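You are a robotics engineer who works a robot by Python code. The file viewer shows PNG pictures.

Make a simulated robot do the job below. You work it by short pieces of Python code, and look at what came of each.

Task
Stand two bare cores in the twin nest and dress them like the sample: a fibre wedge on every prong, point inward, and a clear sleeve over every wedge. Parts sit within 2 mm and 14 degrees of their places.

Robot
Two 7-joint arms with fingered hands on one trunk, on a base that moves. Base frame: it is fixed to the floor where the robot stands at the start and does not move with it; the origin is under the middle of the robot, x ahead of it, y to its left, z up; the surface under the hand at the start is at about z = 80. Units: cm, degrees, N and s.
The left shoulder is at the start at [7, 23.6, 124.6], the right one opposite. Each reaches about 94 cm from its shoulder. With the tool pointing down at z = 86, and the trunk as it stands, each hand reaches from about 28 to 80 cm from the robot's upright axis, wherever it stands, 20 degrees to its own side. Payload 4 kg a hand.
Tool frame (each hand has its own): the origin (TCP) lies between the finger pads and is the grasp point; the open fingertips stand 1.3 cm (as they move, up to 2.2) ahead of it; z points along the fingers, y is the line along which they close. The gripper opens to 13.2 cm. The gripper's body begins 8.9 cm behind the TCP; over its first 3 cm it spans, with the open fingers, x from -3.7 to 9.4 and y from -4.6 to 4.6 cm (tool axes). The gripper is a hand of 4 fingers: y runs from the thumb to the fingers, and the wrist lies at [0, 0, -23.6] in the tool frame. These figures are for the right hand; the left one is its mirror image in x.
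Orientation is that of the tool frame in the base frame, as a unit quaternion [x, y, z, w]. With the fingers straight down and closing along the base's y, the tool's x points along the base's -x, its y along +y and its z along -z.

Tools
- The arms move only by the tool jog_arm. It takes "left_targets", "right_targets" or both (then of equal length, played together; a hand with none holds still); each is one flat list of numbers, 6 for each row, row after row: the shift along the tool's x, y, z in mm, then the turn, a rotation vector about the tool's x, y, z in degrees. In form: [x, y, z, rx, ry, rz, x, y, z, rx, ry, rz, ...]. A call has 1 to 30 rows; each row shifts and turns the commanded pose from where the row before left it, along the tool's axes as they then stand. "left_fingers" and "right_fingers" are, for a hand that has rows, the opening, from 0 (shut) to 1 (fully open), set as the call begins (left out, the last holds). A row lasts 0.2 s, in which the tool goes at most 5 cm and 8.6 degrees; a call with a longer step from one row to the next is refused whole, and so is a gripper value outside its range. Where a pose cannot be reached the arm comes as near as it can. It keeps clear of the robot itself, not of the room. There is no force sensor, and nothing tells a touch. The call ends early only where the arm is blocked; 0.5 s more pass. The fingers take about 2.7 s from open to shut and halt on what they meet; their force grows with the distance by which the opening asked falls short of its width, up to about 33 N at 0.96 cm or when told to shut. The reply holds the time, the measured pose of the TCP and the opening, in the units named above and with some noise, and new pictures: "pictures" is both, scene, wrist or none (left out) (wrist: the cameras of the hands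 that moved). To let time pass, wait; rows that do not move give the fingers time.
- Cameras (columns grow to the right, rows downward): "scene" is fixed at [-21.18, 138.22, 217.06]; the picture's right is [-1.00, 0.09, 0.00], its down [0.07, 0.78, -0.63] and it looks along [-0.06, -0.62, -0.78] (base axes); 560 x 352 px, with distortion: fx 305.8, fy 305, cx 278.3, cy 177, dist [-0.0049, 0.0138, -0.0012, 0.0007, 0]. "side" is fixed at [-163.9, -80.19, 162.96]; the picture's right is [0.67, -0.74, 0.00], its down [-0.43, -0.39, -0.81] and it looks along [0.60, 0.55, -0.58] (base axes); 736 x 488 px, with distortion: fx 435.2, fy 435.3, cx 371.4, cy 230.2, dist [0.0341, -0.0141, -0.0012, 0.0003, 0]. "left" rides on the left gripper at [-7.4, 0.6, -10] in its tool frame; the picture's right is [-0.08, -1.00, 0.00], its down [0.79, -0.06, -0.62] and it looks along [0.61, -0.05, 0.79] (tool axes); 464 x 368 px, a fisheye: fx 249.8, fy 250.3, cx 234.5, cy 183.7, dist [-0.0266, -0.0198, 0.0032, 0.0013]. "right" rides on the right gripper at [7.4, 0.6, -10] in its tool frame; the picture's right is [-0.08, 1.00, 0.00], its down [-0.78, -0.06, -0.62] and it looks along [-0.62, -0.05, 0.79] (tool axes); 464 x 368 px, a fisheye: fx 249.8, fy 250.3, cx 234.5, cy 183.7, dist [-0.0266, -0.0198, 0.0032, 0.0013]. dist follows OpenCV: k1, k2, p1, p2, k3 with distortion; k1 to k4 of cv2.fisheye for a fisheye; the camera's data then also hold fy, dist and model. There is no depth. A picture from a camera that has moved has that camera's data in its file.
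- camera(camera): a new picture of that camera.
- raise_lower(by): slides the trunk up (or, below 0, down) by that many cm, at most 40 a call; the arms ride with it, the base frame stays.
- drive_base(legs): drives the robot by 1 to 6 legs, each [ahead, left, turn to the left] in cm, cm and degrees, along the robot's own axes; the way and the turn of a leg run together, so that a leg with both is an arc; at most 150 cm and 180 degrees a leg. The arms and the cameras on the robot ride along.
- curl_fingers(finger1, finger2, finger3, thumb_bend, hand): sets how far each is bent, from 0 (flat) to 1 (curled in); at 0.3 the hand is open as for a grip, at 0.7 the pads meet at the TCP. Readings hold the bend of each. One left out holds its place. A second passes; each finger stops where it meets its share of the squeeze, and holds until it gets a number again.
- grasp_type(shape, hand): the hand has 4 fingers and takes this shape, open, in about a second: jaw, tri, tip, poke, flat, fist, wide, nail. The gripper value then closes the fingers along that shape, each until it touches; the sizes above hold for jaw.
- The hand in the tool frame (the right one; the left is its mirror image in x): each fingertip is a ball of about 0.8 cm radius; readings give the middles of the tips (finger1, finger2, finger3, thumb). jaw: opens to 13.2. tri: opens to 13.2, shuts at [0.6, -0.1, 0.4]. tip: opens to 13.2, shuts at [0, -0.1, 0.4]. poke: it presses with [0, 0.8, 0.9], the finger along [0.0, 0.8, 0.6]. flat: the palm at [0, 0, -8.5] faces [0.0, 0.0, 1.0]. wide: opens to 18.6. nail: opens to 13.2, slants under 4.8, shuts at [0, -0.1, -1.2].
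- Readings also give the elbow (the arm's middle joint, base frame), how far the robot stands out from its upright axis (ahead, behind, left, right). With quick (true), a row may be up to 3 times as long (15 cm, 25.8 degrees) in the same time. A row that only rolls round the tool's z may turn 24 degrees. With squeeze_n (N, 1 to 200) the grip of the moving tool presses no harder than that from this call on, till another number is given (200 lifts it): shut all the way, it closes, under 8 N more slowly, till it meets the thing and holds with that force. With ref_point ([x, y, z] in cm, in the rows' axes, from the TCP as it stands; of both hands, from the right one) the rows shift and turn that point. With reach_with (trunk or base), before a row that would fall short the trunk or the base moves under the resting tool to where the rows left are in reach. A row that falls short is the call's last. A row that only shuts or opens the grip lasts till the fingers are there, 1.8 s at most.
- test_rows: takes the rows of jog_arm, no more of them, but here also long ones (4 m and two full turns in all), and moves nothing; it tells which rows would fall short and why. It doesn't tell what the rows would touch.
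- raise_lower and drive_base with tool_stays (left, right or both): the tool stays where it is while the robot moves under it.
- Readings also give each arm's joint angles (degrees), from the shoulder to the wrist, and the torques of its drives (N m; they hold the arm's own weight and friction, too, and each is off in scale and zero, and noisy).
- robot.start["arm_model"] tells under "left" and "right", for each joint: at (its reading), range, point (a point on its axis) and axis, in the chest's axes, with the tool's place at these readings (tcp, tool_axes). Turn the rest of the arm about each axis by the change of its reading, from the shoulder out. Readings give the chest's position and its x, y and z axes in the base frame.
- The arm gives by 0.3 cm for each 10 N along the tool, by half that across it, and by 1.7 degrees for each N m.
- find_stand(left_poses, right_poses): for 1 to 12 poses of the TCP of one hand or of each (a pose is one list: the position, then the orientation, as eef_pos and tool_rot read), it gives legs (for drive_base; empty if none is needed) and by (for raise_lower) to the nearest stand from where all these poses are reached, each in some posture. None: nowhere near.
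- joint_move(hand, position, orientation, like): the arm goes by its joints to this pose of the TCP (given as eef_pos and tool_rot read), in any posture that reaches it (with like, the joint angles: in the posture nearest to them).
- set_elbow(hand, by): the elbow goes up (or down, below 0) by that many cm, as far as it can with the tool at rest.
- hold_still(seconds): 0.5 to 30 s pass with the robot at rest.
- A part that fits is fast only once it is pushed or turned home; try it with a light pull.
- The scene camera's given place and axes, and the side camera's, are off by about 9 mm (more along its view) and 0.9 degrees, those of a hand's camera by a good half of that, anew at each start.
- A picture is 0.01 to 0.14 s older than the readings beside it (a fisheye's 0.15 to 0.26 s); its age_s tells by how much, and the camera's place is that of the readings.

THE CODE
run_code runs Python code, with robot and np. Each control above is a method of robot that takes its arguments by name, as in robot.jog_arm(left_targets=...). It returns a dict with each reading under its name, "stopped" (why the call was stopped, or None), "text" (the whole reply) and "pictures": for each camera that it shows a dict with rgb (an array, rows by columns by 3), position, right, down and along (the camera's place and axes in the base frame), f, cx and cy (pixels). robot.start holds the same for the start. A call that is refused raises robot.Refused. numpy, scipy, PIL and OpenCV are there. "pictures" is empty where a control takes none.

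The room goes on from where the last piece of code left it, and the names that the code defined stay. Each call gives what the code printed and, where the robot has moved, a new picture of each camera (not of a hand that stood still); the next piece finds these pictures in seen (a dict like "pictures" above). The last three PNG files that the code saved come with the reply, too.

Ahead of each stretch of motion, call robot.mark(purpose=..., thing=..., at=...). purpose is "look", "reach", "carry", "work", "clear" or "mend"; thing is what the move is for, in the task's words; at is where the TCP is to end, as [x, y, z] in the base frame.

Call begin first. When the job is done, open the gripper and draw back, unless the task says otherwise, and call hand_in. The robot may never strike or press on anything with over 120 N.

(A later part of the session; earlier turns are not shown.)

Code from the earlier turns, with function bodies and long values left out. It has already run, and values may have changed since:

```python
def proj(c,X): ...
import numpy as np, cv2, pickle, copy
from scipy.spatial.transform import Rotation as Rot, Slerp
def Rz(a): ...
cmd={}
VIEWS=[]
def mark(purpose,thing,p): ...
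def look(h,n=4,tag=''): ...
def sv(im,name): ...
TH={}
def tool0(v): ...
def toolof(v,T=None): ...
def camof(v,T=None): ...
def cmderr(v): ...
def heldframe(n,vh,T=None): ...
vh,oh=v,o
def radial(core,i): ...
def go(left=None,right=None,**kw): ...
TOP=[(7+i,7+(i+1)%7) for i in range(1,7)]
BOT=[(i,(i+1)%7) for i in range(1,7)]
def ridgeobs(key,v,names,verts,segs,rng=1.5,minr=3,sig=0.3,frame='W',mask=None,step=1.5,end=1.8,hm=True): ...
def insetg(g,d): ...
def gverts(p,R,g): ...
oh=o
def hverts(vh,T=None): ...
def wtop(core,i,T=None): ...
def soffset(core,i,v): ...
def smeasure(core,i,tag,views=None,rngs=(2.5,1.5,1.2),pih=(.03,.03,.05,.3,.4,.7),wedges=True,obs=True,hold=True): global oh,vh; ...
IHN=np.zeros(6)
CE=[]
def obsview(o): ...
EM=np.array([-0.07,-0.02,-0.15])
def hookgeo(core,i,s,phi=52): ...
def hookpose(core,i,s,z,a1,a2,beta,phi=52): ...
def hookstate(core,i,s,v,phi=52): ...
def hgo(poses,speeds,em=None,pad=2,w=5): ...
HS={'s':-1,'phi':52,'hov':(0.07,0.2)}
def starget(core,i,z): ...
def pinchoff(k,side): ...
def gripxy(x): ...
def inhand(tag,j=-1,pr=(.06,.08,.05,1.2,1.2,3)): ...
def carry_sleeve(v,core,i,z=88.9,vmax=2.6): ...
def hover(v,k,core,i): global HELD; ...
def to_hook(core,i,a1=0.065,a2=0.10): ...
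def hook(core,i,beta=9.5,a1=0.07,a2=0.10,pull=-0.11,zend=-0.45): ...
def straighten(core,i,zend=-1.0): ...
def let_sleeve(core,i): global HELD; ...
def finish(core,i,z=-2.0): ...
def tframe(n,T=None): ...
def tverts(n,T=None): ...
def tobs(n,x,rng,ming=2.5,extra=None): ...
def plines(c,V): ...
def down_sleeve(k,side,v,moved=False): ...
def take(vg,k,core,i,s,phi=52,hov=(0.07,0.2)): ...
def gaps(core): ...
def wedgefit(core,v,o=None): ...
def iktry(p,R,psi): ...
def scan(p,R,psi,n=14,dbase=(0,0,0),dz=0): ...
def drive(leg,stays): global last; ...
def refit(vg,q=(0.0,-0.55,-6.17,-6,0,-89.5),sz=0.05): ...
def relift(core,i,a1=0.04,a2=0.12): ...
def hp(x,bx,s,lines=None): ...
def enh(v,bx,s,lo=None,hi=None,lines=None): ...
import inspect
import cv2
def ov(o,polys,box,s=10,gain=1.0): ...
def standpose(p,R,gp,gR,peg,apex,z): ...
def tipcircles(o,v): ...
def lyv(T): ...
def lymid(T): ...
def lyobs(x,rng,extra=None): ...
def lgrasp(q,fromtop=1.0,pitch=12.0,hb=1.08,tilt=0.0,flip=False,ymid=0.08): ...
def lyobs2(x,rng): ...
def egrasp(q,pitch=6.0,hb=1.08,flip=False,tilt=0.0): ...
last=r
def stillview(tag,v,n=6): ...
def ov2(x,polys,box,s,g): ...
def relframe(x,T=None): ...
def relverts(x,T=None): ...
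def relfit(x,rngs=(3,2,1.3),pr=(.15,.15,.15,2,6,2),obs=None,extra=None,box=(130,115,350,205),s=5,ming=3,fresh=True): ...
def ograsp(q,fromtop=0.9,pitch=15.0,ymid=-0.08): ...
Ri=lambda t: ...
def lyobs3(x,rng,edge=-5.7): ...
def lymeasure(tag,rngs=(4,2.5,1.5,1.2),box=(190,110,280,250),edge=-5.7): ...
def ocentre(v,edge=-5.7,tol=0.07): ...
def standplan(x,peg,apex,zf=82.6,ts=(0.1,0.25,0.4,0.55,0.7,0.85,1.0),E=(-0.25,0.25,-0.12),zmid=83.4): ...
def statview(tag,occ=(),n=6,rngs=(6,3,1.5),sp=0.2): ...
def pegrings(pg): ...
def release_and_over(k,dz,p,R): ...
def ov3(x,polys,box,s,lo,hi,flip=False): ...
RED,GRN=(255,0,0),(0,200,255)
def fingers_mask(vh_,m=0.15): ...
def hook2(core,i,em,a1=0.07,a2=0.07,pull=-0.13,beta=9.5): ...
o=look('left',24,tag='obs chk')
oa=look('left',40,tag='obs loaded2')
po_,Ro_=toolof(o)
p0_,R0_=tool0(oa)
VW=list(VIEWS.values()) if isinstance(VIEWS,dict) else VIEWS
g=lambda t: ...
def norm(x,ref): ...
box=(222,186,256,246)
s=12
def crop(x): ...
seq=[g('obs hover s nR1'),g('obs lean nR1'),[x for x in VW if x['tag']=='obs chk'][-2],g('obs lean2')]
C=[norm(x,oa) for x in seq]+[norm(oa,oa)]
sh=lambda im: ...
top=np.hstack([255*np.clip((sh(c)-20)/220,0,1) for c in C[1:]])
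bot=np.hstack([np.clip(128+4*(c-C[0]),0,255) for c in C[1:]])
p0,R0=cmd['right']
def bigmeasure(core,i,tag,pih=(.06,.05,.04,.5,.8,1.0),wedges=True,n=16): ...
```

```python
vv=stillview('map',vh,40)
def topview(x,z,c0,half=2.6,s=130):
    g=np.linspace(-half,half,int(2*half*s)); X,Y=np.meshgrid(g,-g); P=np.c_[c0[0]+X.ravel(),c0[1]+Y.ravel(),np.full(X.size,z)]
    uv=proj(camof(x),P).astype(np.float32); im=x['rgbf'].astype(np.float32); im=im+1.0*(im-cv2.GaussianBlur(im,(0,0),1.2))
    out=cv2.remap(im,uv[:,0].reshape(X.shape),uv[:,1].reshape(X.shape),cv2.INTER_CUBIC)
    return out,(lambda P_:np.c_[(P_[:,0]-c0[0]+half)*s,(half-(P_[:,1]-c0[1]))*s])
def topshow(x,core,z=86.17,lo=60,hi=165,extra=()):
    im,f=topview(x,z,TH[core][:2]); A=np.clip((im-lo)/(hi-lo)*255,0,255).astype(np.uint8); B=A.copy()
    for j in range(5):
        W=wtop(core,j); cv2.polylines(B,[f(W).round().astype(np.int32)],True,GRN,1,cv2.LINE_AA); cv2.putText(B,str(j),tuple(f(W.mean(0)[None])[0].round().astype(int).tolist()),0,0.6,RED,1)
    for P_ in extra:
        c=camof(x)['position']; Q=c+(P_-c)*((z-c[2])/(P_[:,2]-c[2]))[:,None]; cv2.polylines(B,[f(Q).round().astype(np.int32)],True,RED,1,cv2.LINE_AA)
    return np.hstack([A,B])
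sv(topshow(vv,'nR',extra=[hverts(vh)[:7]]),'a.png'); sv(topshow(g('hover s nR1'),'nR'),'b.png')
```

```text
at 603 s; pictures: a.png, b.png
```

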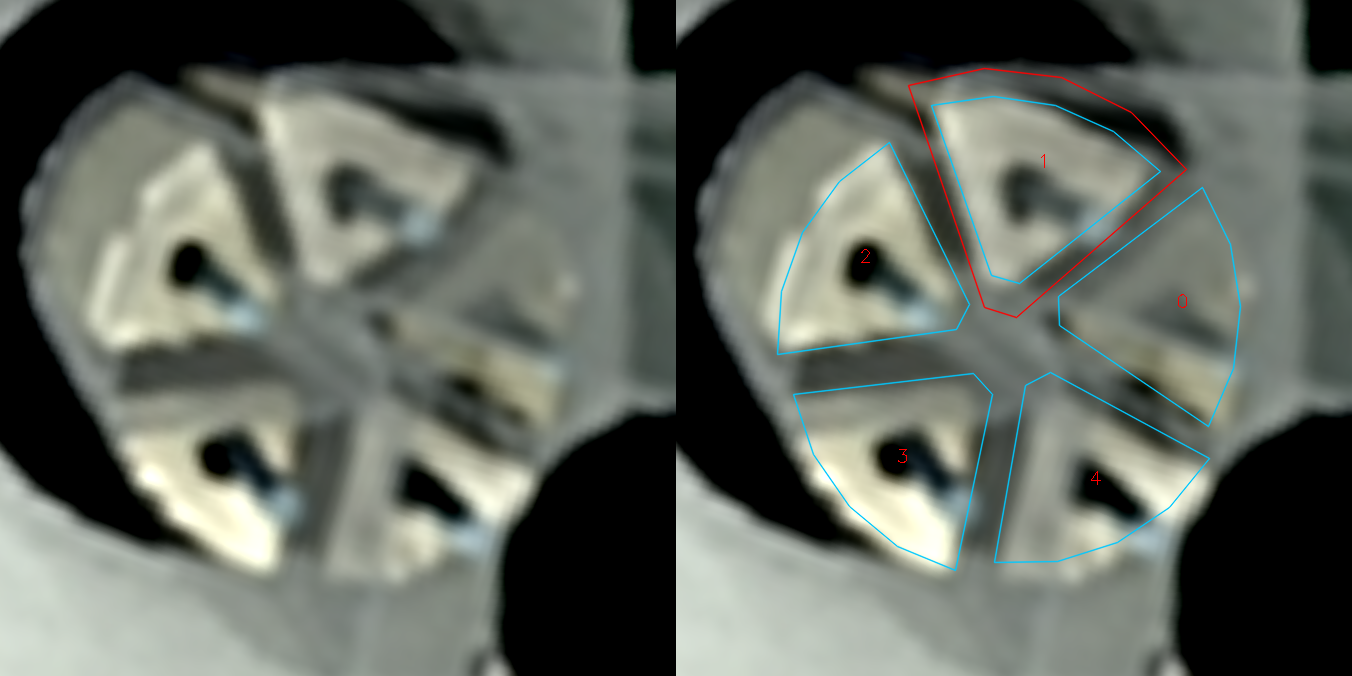

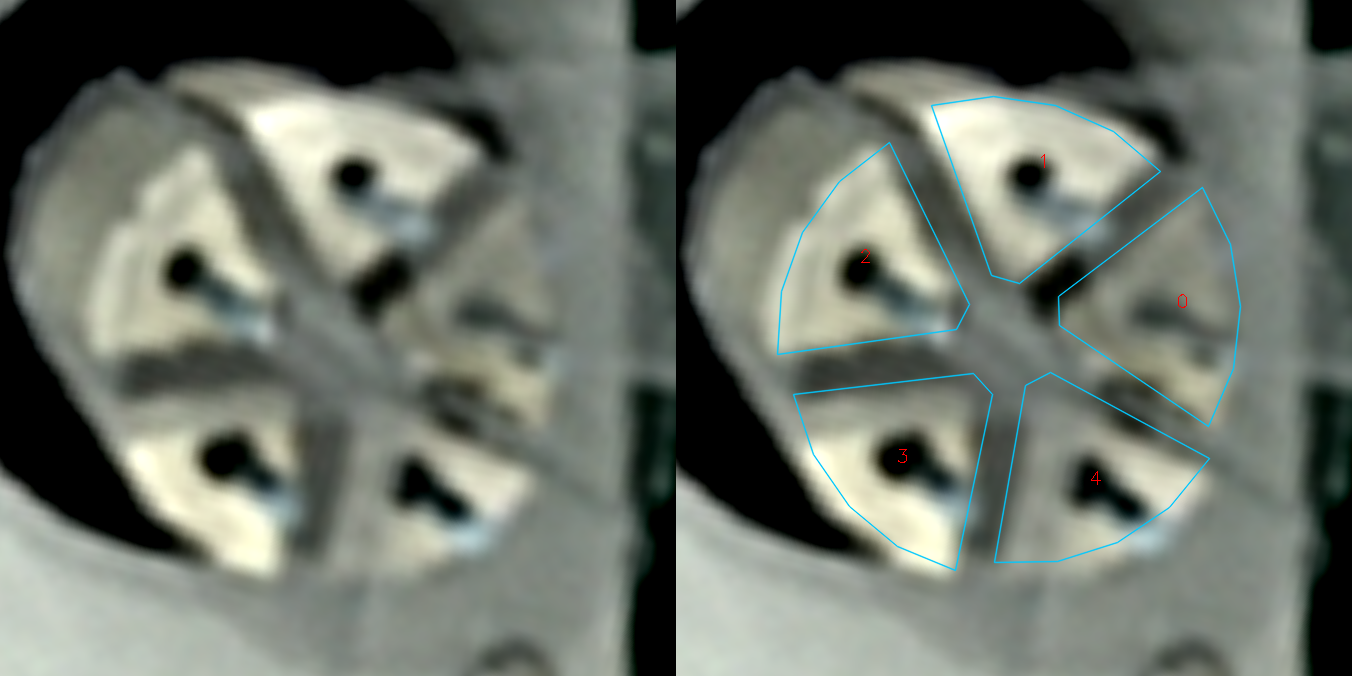

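```python
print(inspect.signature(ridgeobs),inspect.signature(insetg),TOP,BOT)
def midv(x,T=None):
    T=T or TH; return gverts(*heldframe('ih',x,T),insetg(T['sg'],0.03))
def showih(x,name='a.png',lo=60,hi=150):
    V=midv(x); sv(ov3(x,[(V[:7],RED),(V[7:],RED)]+[(V[[j,j+7]],RED) for j in(0,1,2,6)],(208,100,262,203),9,lo,hi),name)
TH['ih'][:]=[0.52,-0.22,-5.98,-2.9,-3.8,-95.8]
showih(vv)
hp=vv['rgbf'].astype(np.float32).mean(2); hp=hp-cv2.GaussianBlur(hp,(0,0),1.6)
A=cv2.resize(hp[100:203,208:262],None,fx=9,fy=9,interpolation=cv2.INTER_CUBIC); A=np.clip(128+A*22,0,255).astype(np.uint8)[...,None].repeat(3,2); B=A.copy(); V=midv(vv)
for P_ in [V[:7],V[7:]]+[V[[j,j+7]] for j in(0,1,2,6)]: cv2.polylines(B,[((proj(camof(vv),P_)-[208,100]+0.5)*9).round().astype(np.int32)],True,RED,1,cv2.LINE_AA)
sv(np.hstack([A,B]),'b.png')
```

```text
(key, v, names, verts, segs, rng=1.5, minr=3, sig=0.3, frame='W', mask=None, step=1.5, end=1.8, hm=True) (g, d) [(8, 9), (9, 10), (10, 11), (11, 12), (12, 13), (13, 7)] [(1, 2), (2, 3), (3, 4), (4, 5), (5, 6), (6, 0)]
at 603 s; pictures: a.png, b.png
```

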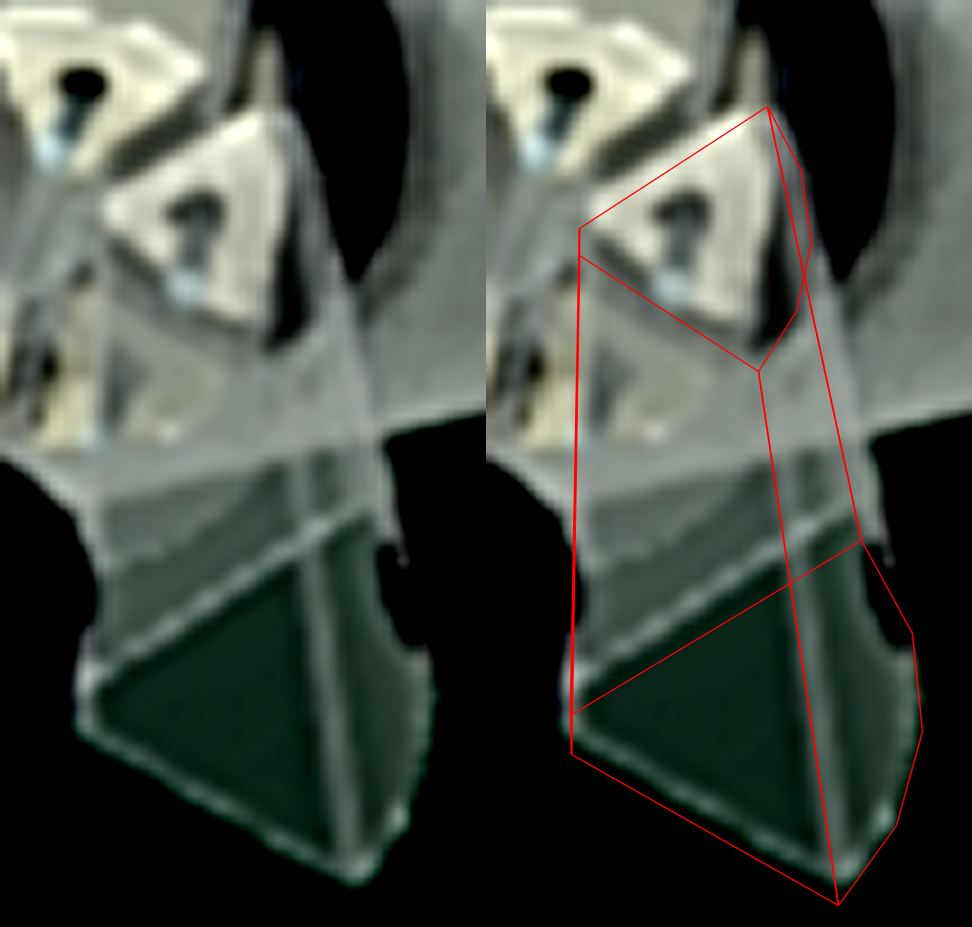

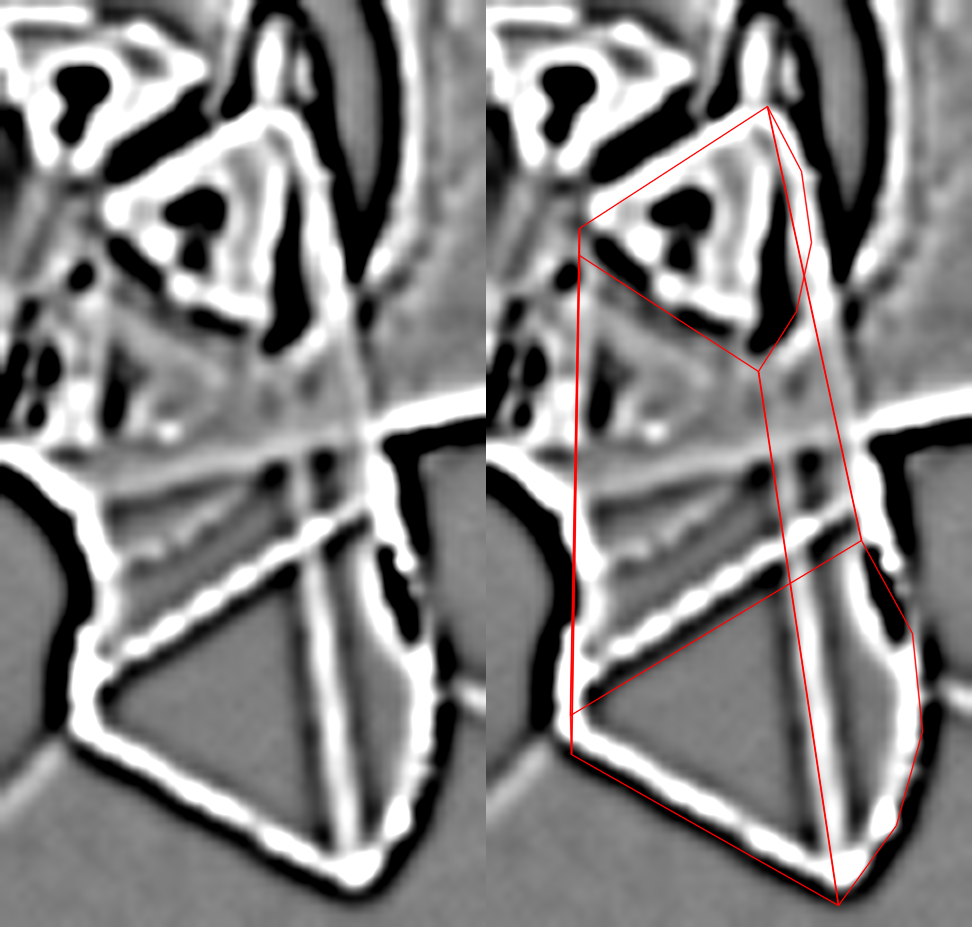

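```python
from scipy.optimize import least_squares
def pfit(x,pts,lines,org,s,z0,sz=0.1):
    """pts: [(vertex ids averaged,(u,v),sig)], lines: [((i,j),(u,v),sig)] in zoomed pixels"""
    c=camof(x); q0=TH['ih'].copy(); px=lambda p:np.array(p,float)/s-0.5+org
    def f(q):
        T=dict(TH); T['ih']=q; U=proj(c,midv(x,T)); r=[]
        for ids,p,sg in pts: r+=list((U[list(ids)].mean(0)-px(p))/sg)
        V=midv(x,T)
        for (i,j),p,sg in lines:
            L=proj(c,np.linspace(V[i],V[j],30)); k=np.argmin(np.linalg.norm(L[:-1]-px(p),axis=1)); d=L[k+1]-L[k]; d/=np.linalg.norm(d); e=px(p)-L[k]; r.append((d[0]*e[1]-d[1]*e[0])/sg)
        return np.r_[r,(q[2]-z0)/sz]
    r=least_squares(f,q0,x_scale=[.1,.1,.1,1,1,1]); C=np.linalg.inv(r.jac.T@r.jac); print(r.x.round(3),np.sqrt(np.diag(C)).round(2),r.fun.round(1)); return r.x
U=(proj(camof(vv),midv(vv))-[208,100]+0.5)*9; print(U.round())
iN,iH=(2,6) if U[2,1]<U[6,1] else (6,2); aN,aH=(1,0) if iN==2 else (0,1)
pts=[((0,1),(110,222),1.2),((iN,),(288,116),1.0),((iH,),(283,360),1.2),((iH+7,),(355,874),0.6),((7,8),(86,712),0.8)]
lines=[((aN,iN),(160,178),0.5),((aN,iN),(235,136),0.5),((aN+7,iN+7),(150,638),0.3),((aN+7,iN+7),(290,551),0.3),((aH+7,iH+7),(150,770),0.3),((aH+7,iH+7),(290,843),0.3),
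       ((iH,iH+7),(303,490),0.4),((iH,iH+7),(322,640),0.4),((iH,iH+7),(342,800),0.4),((aN,aN+7),(100,400),0.8),((11,10 if iH==2 else 12),(419,740),0.4)]
q=pfit(vv,pts,lines,np.array([208,100]),9,-6.0,0.2); TH['ih'][:]=q; gripxy(vv); hookstate('nR',1,-1,vv,45); soffset('nR',1,vv)
B=A.copy(); V=midv(vv)
for P_ in [V[:7],V[7:]]+[V[[j,j+7]] for j in(0,1,2,6)]: cv2.polylines(B,[((proj(camof(vv),P_)-[208,100]+0.5)*9).round().astype(np.int32)],True,RED,1,cv2.LINE_AA)
sv(np.hstack([A,B]),'b.png')
V=hverts(vv); W=wtop('nR',1); w=proj(camof(oh),W.mean(0)).round().astype(int)
sv(ov3(oh,[(V[:7],RED),(V[7:],RED),(W,GRN)]+[(V[[j,j+7]],RED) for j in(2,6)],(w[0]-20,w[1]-8,w[0]+20,w[1]+62),13,60,220,True),'a.png')
```

```text
[[ 93. 228.]
 [ 93. 255.]
 [272. 371.]
 [310. 311.]
 [325. 242.]
 [315. 171.]
 [281. 106.]
 [ 84. 715.]
 [ 85. 754.]
 [352. 905.]
 [410. 825.]
 [436. 731.]
 [426. 633.]
 [375. 540.]]
[  0.515  -0.135  -6.085  -1.908  -4.661 -93.989] [0.05 0.03 0.08 0.25 0.31 0.62] [-0.5  1.4 -0.1 -2.1  0.4  0.3 -0.7  0.6 -1.2 -0.6 -1.1  0.6 -0.8  0.1  1.  -0.2  0.1  0.1 -0.  -1.   0.1 -0.4]
   in the pinch: point [ 0.012 -0.894] ridge [-0.113  0.923] rim z -0.59
   hook corner: flank -0.071 back 0.163 up 0.240 | lean 6.3 side -0.4 | yaw -0.8
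   sleeve foot against wedge top: out 0.174 tang -0.049 up 0.344 | lean 4.9 3.9 | yaw -7.5 (wedge -8.5)
at 603 s; pictures: b.png, a.png
```

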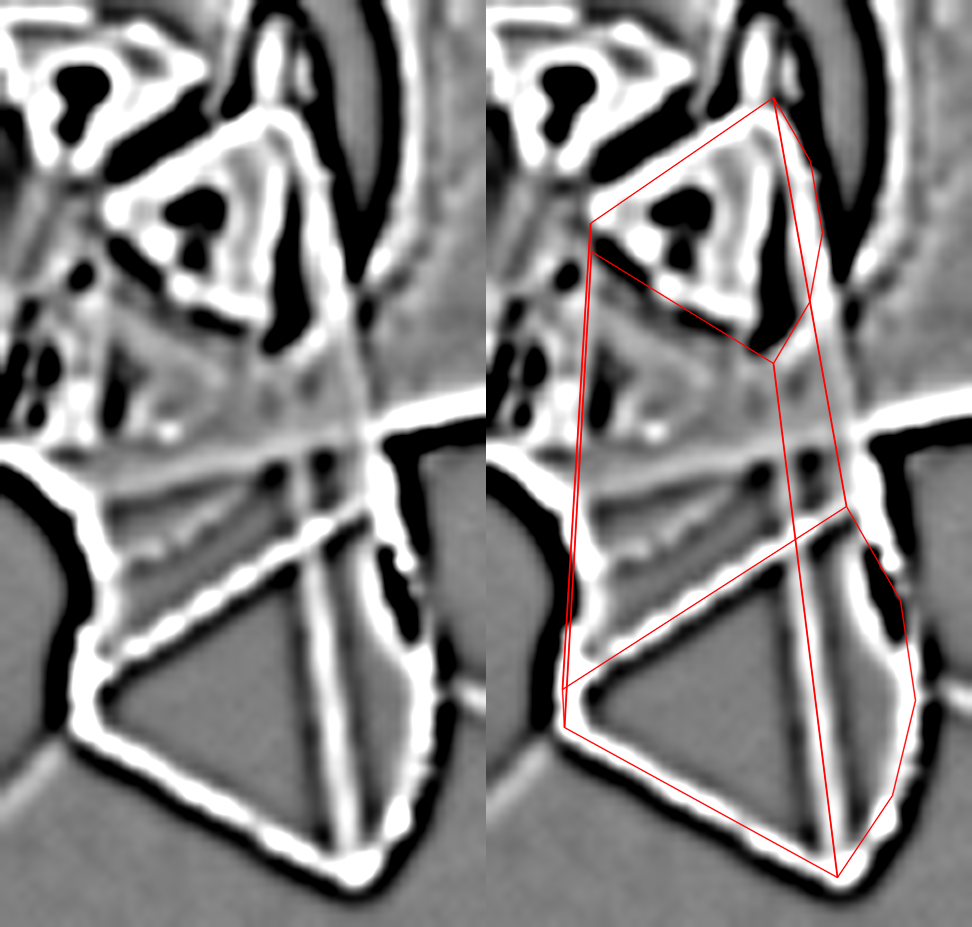

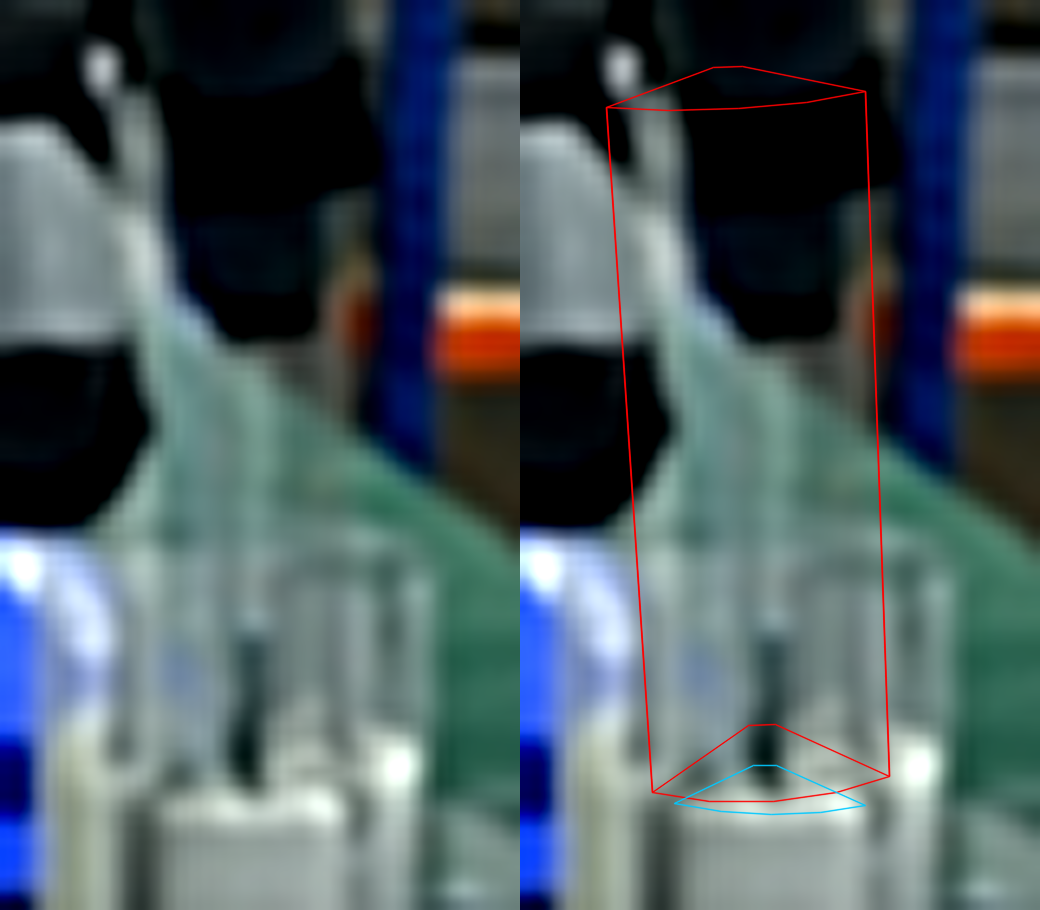

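```python
QNOW=TH['ih'].copy()
def hpview(x,q,box=(208,92,256,203),s=8,gain=18,sig=1.6):
    hp=x['rgbf'].astype(np.float32).mean(2); hp=hp-cv2.GaussianBlur(hp,(0,0),sig)
    A=cv2.resize(hp[box[1]:box[3],box[0]:box[2]],None,fx=s,fy=s,interpolation=cv2.INTER_CUBIC); A=np.clip(128+A*gain,0,255).astype(np.uint8)[...,None].repeat(3,2); B=A.copy()
    T=dict(TH); T['ih']=np.array(q,float); V=midv(x,T)
    for P_ in [V[:7],V[7:]]+[V[[j,j+7]] for j in(0,1,2,6)]: cv2.polylines(B,[((proj(camof(x),P_)-box[:2]+0.5)*s).round().astype(np.int32)],True,RED,1,cv2.LINE_AA)
    return A,B
L_=[('grip s2',[0.014,-0.458,-6.237,-5.006,0.257,-91.2]),('lean nR1',[0.065,-0.474,-6.225,-5.18,-0.18,-91.2]),('lean2',[0.229,-0.368,-6.069,-4.22,-2.248,-93.234]),('chk',QNOW)]
R_=[hpview(g(t),q) for t,q in L_]
sv(np.hstack([r[0] for r in R_]),'a.png'); sv(np.hstack([r[1] for r in R_]),'b.png')
```

```text
at 603 s; pictures: a.png, b.png
```

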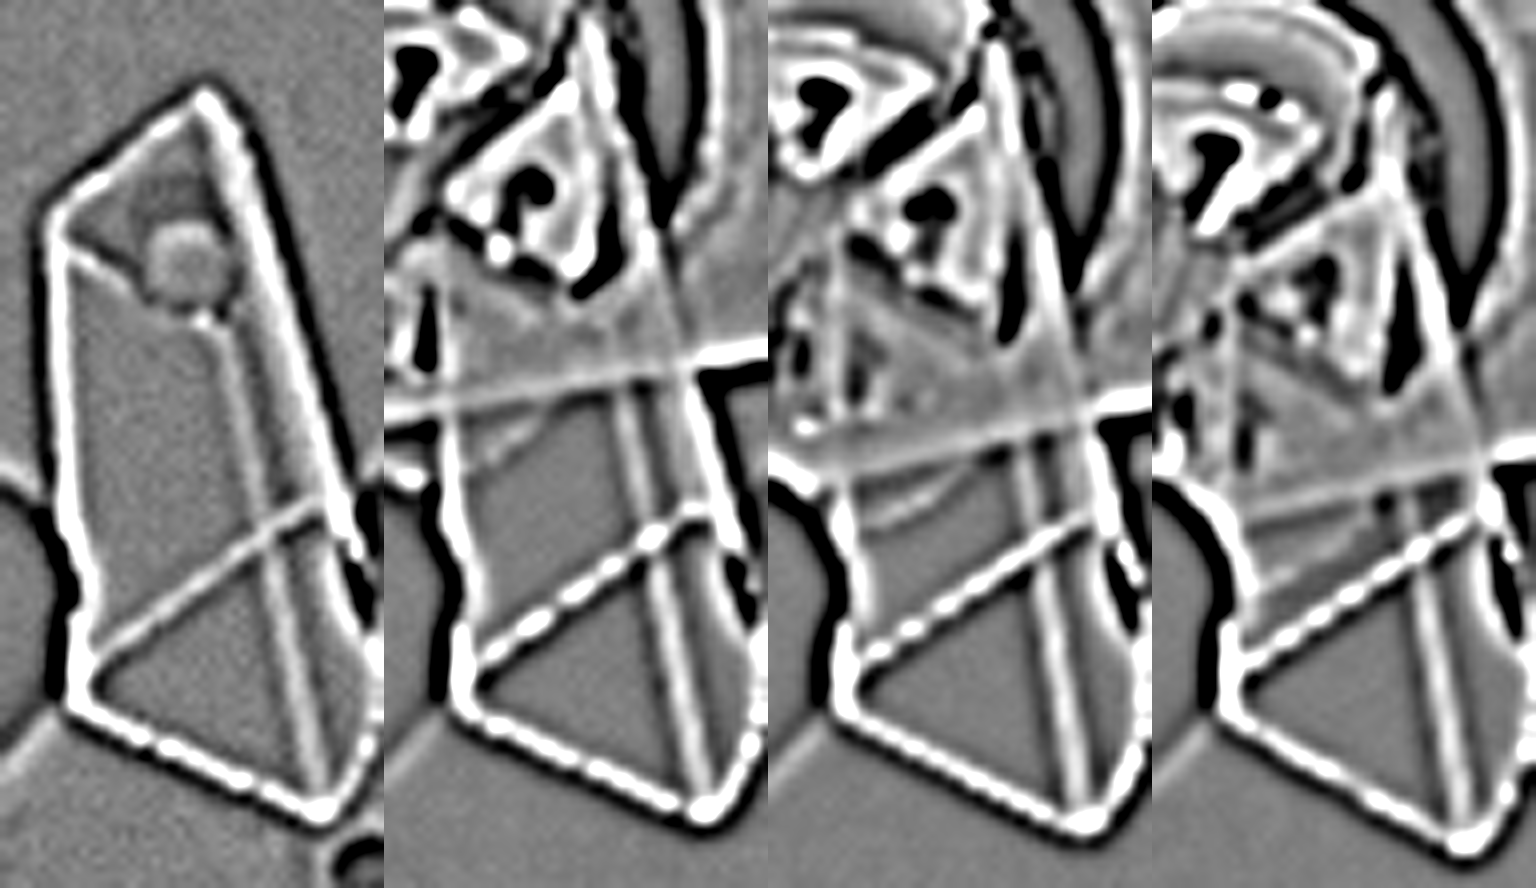

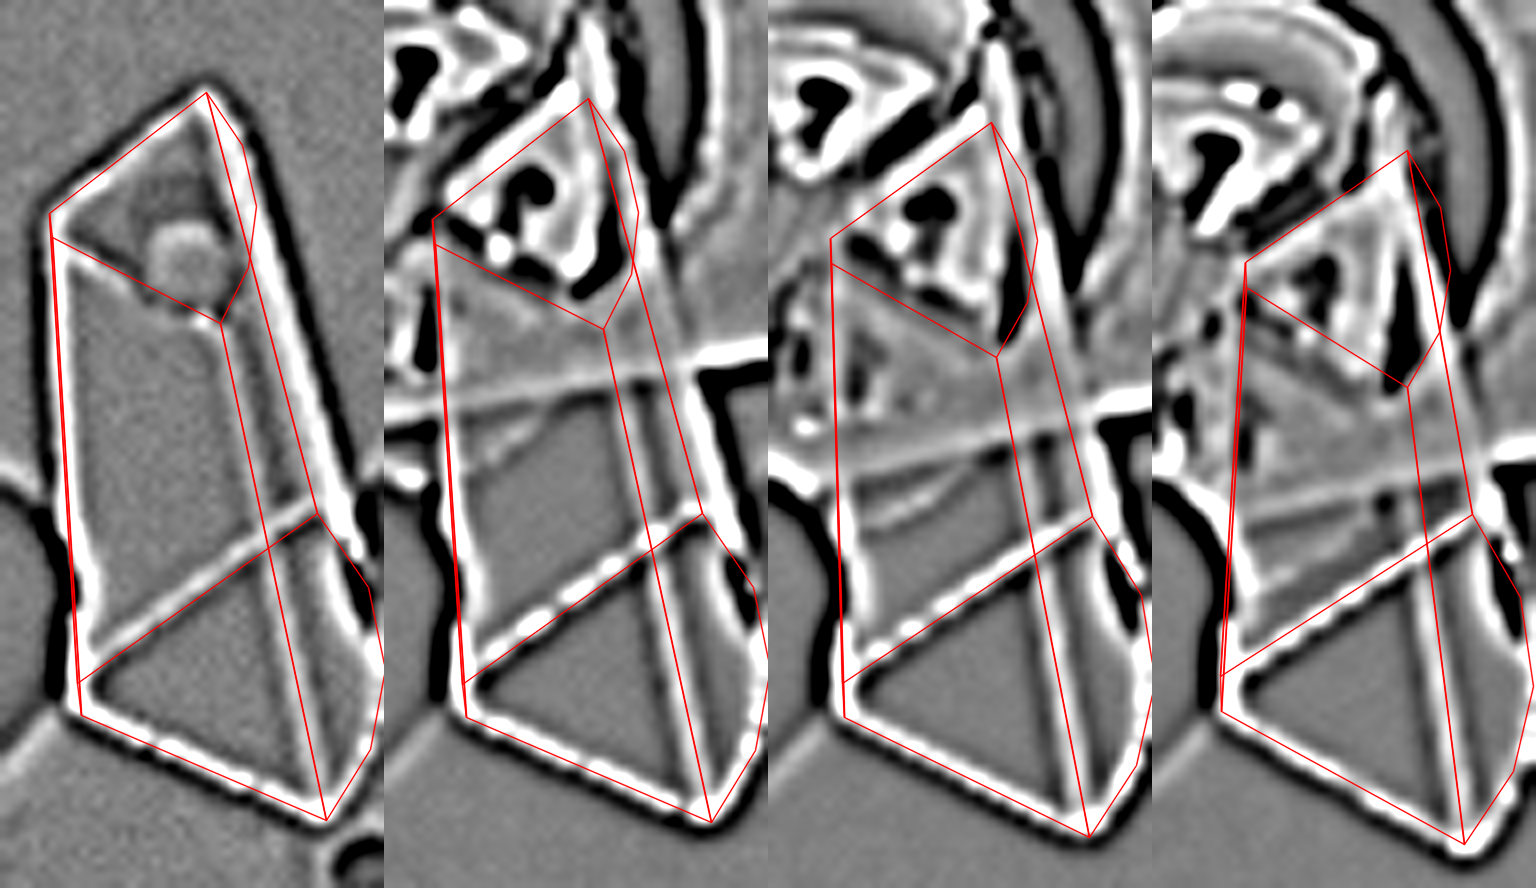

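```python
TH['ih'][:]=QNOW; TH['ih'][1]=-0.18; TH['ih'][3]=-2.35; TH['ih'][5]=-94.6; TH['qnR1'][:]=[-0.03,0.01,-9.2]
def hookgeo(core,i,s,phi=52):
    q=TH['q%s%d'%(core,i)]; a0=TH[core][5]+72*i; a=a0+(HS['yaw'] if HS.get('yaw') is not None else 0.8*q[2]); u=Rz(a)[:,0]; t=s*Rz(a)[:,1]
    w=np.r_[TH[core][:2]+1.153*radial(core,i)[0][:2]+q[:2],TH['zw'][0]]
    cv=0.393*u+0.919*t; n1=-0.58*u+0.815*t; n2=0.945*u+0.326*t; l=np.cos(np.radians(phi))*u+np.sin(np.radians(phi))*t
    if HS.get('yaw') is not None: w=w+Rz(a0+q[2])@np.array([0.393,s*0.919,0])-cv
    return w,cv,n1,n2,l,Rz(a+180)
HS.update(s=1,phi=50,yaw=-5.5); hookstate('nR',1,1,vh,50)
EM[:]=[-0.27,0.25,-0.04]; mark('carry','clear sleeve',cmd['right'][0]-[1,0,2.4])
hgo([hookpose('nR',1,1,0.30,-0.02,0.10,5.0,10),hookpose('nR',1,1,0.17,0.07,0.10,9.0,50)],[0.3,0.25],em=EM,pad=3,w=2)
def seehook(core,i,tag,n=24,ref=None):
    global vh,oh
    v=look('right',n,tag=tag); o=look('left',n,tag='obs '+tag); k=TH['ih'].copy()
    smeasure(core,i,tag,views=(v,o),pih=(.02,.02,.015,.2,.2,.4),wedges=True); hookstate(core,i,HS['s'],vh,HS['phi']); gaps(core); print('   torques',last['right_joint torques']); CE.append(cmderr(vh)[0])
    A,B=hpview(vh,TH['ih'],box=(206,98,260,203),s=8,gain=14); W=wtop(core,i); cv2.polylines(B,[((proj(camof(vh),W)-[206,98]+0.5)*8).round().astype(np.int32)],True,GRN,1,cv2.LINE_AA)
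    u=proj(camof(vh),W.mean(0)).round().astype(int); Z=ov3(vh,[(hverts(vh)[:7],RED),(W,GRN)],(u[0]-20,u[1]-20,u[0]+20,u[1]+22),10,50,170); h_=Z.shape[1]//2
    sv(np.hstack([A,B,np.vstack([Z[:,:h_],Z[:,h_:]])]),'a.png')
    w=proj(camof(oh),W.mean(0)).round().astype(int); bx=(w[0]-18,w[1]-30,w[0]+18,w[1]+28); Z=ov3(oh,[(hverts(vh)[:7],RED),(W,GRN)],bx,13,60,240,True)
    if ref is not None:
        cr=lambda x:cv2.resize(x['rgbf'][bx[1]:bx[3],bx[0]:bx[2]].astype(np.float32),None,fx=13,fy=13,interpolation=cv2.INTER_CUBIC)[::-1,::-1]/x['rgbf'][150:200,215:260].mean()*ref['rgbf'][150:200,215:260].mean()
        Z=np.hstack([Z,np.clip(128+4*(cr(oh)-cr(ref)),0,255).astype(np.uint8)])
    sv(Z,'b.png')
seehook('nR',1,'lean3',ref=g('obs again2') if False else oh)
```

```text
hook corner: flank -0.102 back 0.109 up 0.387 | lean -0.8 side -6.5 | yaw -2.6
right t 605.2 at [-0.39 -2.13 92.65] yaw -8.8 err [-0.25  0.38  0.08] [0.27 0.27 0.46] grip 1.61 q [106.8, 2.0, -117.6, 81.3, -69.4, 18.3, 86.5]
lean3 ih [  0.536  -0.205  -6.07   -2.716  -4.446 -94.261] sd [0.02 0.01 0.01 0.1  0.14 0.28] core [ 0.151 -4.283 10.151] zw 86.169 rms 0.24 0.98 0.21 cmderr [-0.302  0.289  0.002]
   wedges [[-0.06, 0.02, -8.91], [-0.03, 0.03, -10.4], [-0.01, 0.01, -2.19], [0.01, -0.01, -3.83], [-0.05, 0.04, -2.5]]
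   sleeve foot against wedge top: out 0.151 tang 0.087 up 0.383 | lean -6.7 6.3 | yaw -5.0 (wedge -10.4)
   hook corner: flank 0.078 back 0.089 up 0.230 | lean 9.2 side -0.1 | yaw 0.5
   gaps i|i+1 (inner, outer) [(0.33, 0.31), (0.24, 0.45), (0.35, 0.33), (0.24, 0.29), (0.36, 0.22)]
   torques [30.55, 1.74, 7.05, -2.89, -0.17, 0.1, 0.04]
at 605 s; pictures: scene, right, side, m.png, a.png, b.png
```

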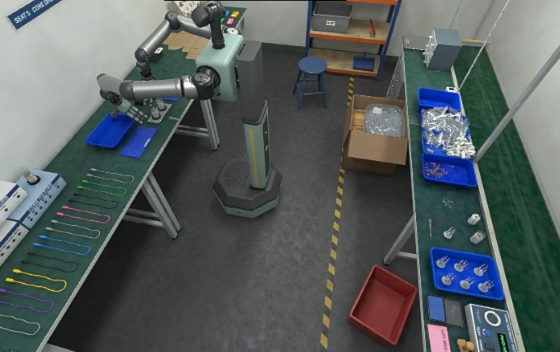

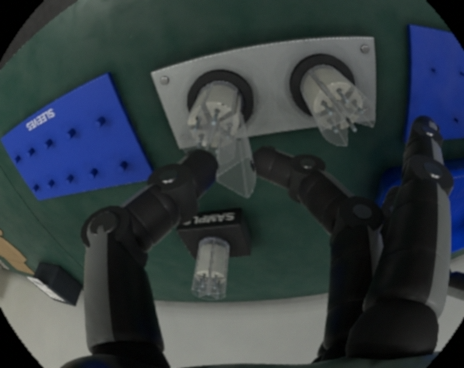

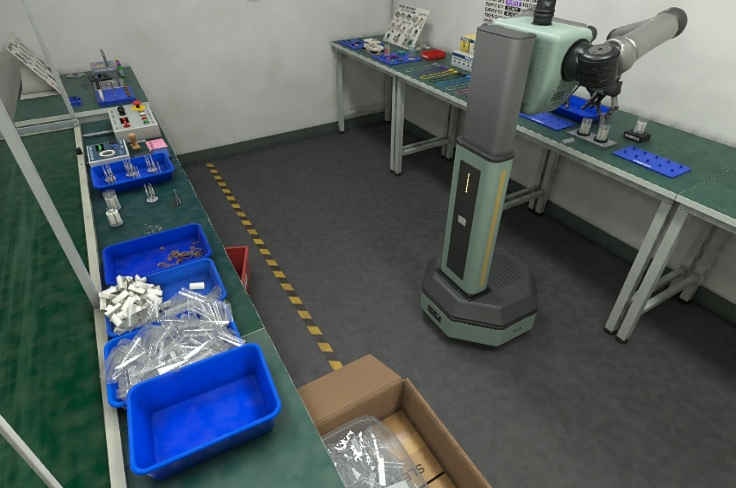

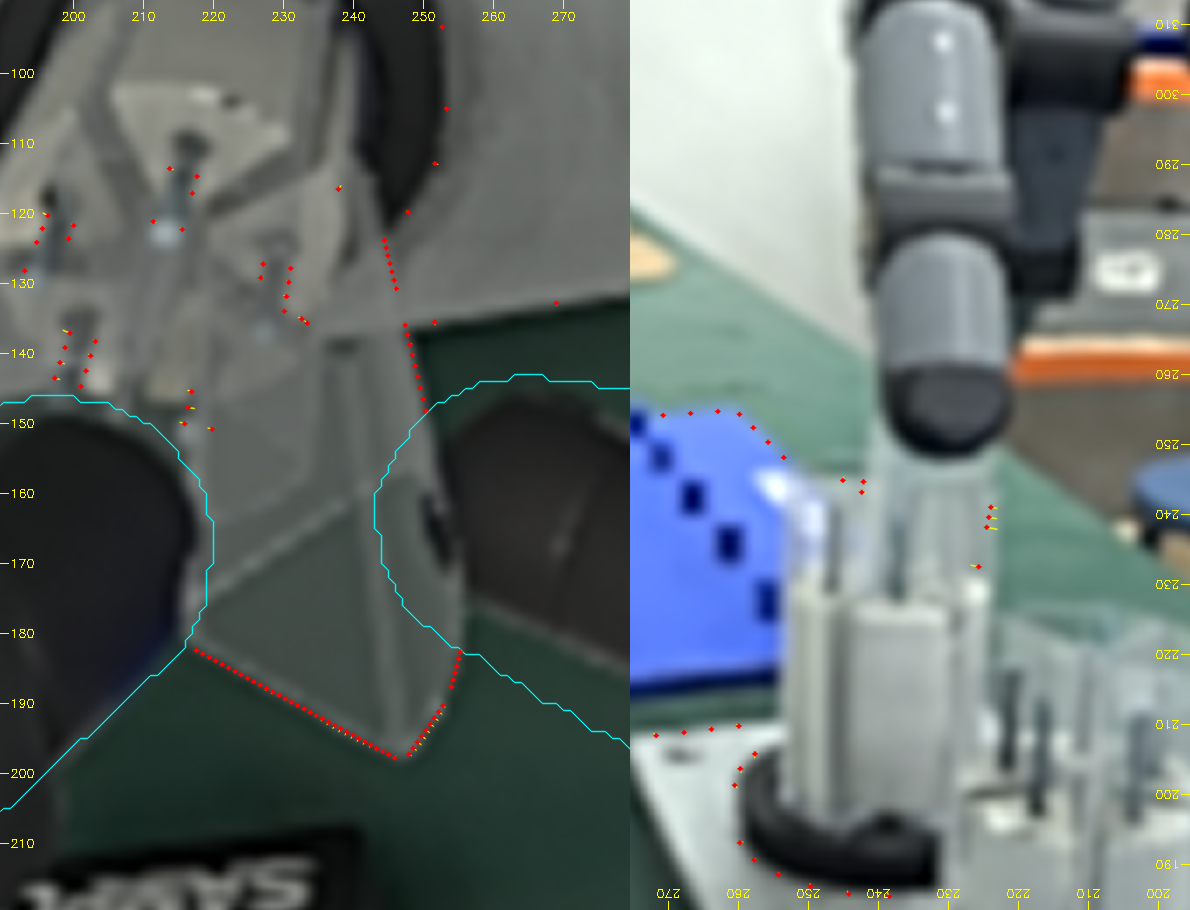

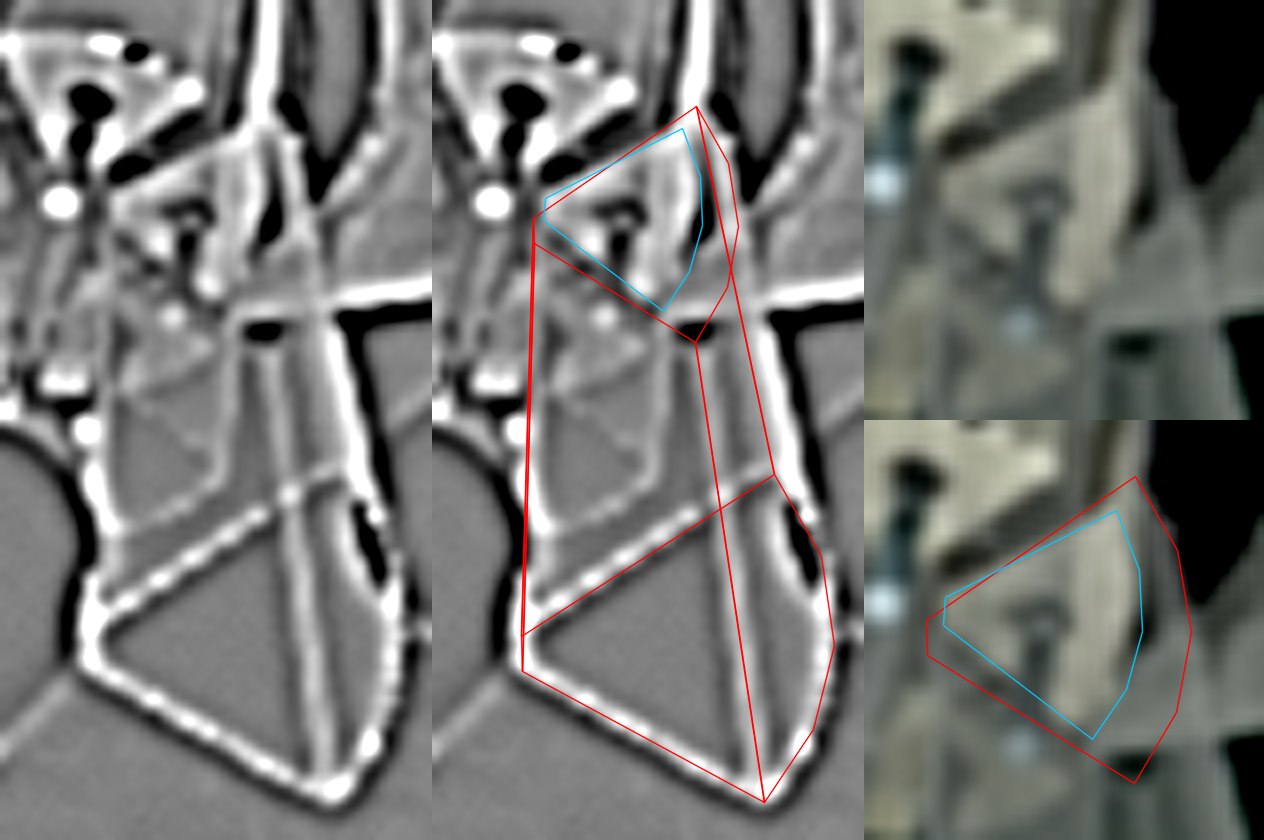

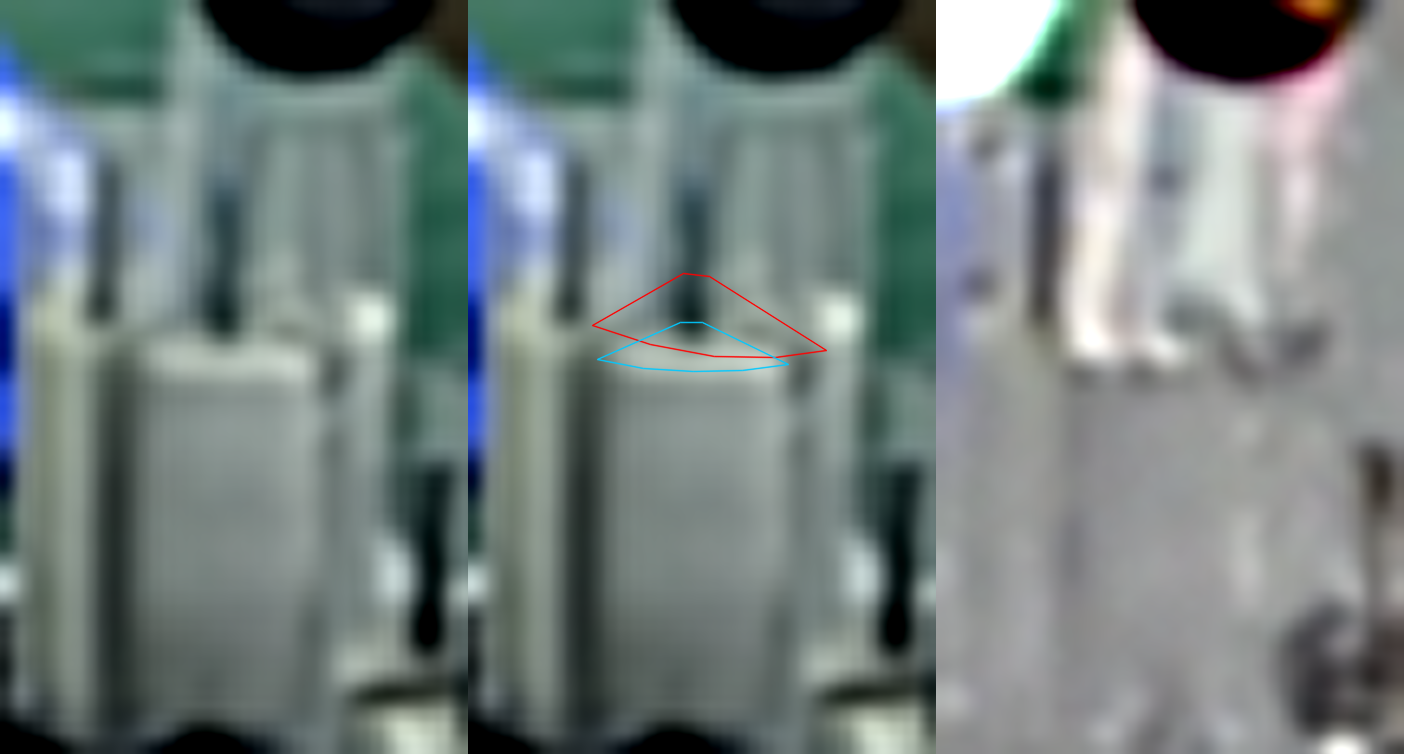

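```python
oref=oh; EM[:]=[-0.30,0.28,-0.01]
hgo([hookpose('nR',1,1,0.08,0.10,0.09,9.2,50),hookpose('nR',1,1,-0.13,0.10,0.09,9.2,50)],[0.1,0.08],em=EM,pad=3,w=2)
seehook('nR',1,'dip3',ref=oref)
```

```text
right t 606.9 at [-0.39 -2.34 92.2 ] yaw -9.3 err [-0.22  0.18 -0.02] [0.17 0.36 0.43] grip 1.61 q [106.3, 2.0, -117.8, 81.1, -69.4, 18.0, 86.8]
dip3 ih [  0.55   -0.222  -6.071  -2.917  -4.506 -94.309] sd [0.02 0.01 0.01 0.11 0.14 0.28] core [ 0.163 -4.285 10.186] zw 86.169 rms 0.25 0.86 0.15 cmderr [-0.272  0.219 -0.105]
   wedges [[-0.06, 0.02, -8.91], [-0.03, 0.03, -8.04], [-0.01, 0.01, -2.19], [0.01, -0.01, -3.83], [-0.05, 0.04, -2.5]]
   sleeve foot against wedge top: out 0.049 tang 0.104 up -0.073 | lean -6.6 6.6 | yaw -5.6 (wedge -8.0)
   hook corner: flank 0.100 back 0.030 up -0.226 | lean 9.3 side -0.4 | yaw -0.1
   gaps i|i+1 (inner, outer) [(0.3, 0.34), (0.26, 0.42), (0.35, 0.33), (0.24, 0.29), (0.36, 0.22)]
   torques [31.13, 1.83, 6.89, -3.19, -0.12, 0.14, 0.02]
at 608 s; pictures: scene, right, side, m.png, a.png, b.png
```

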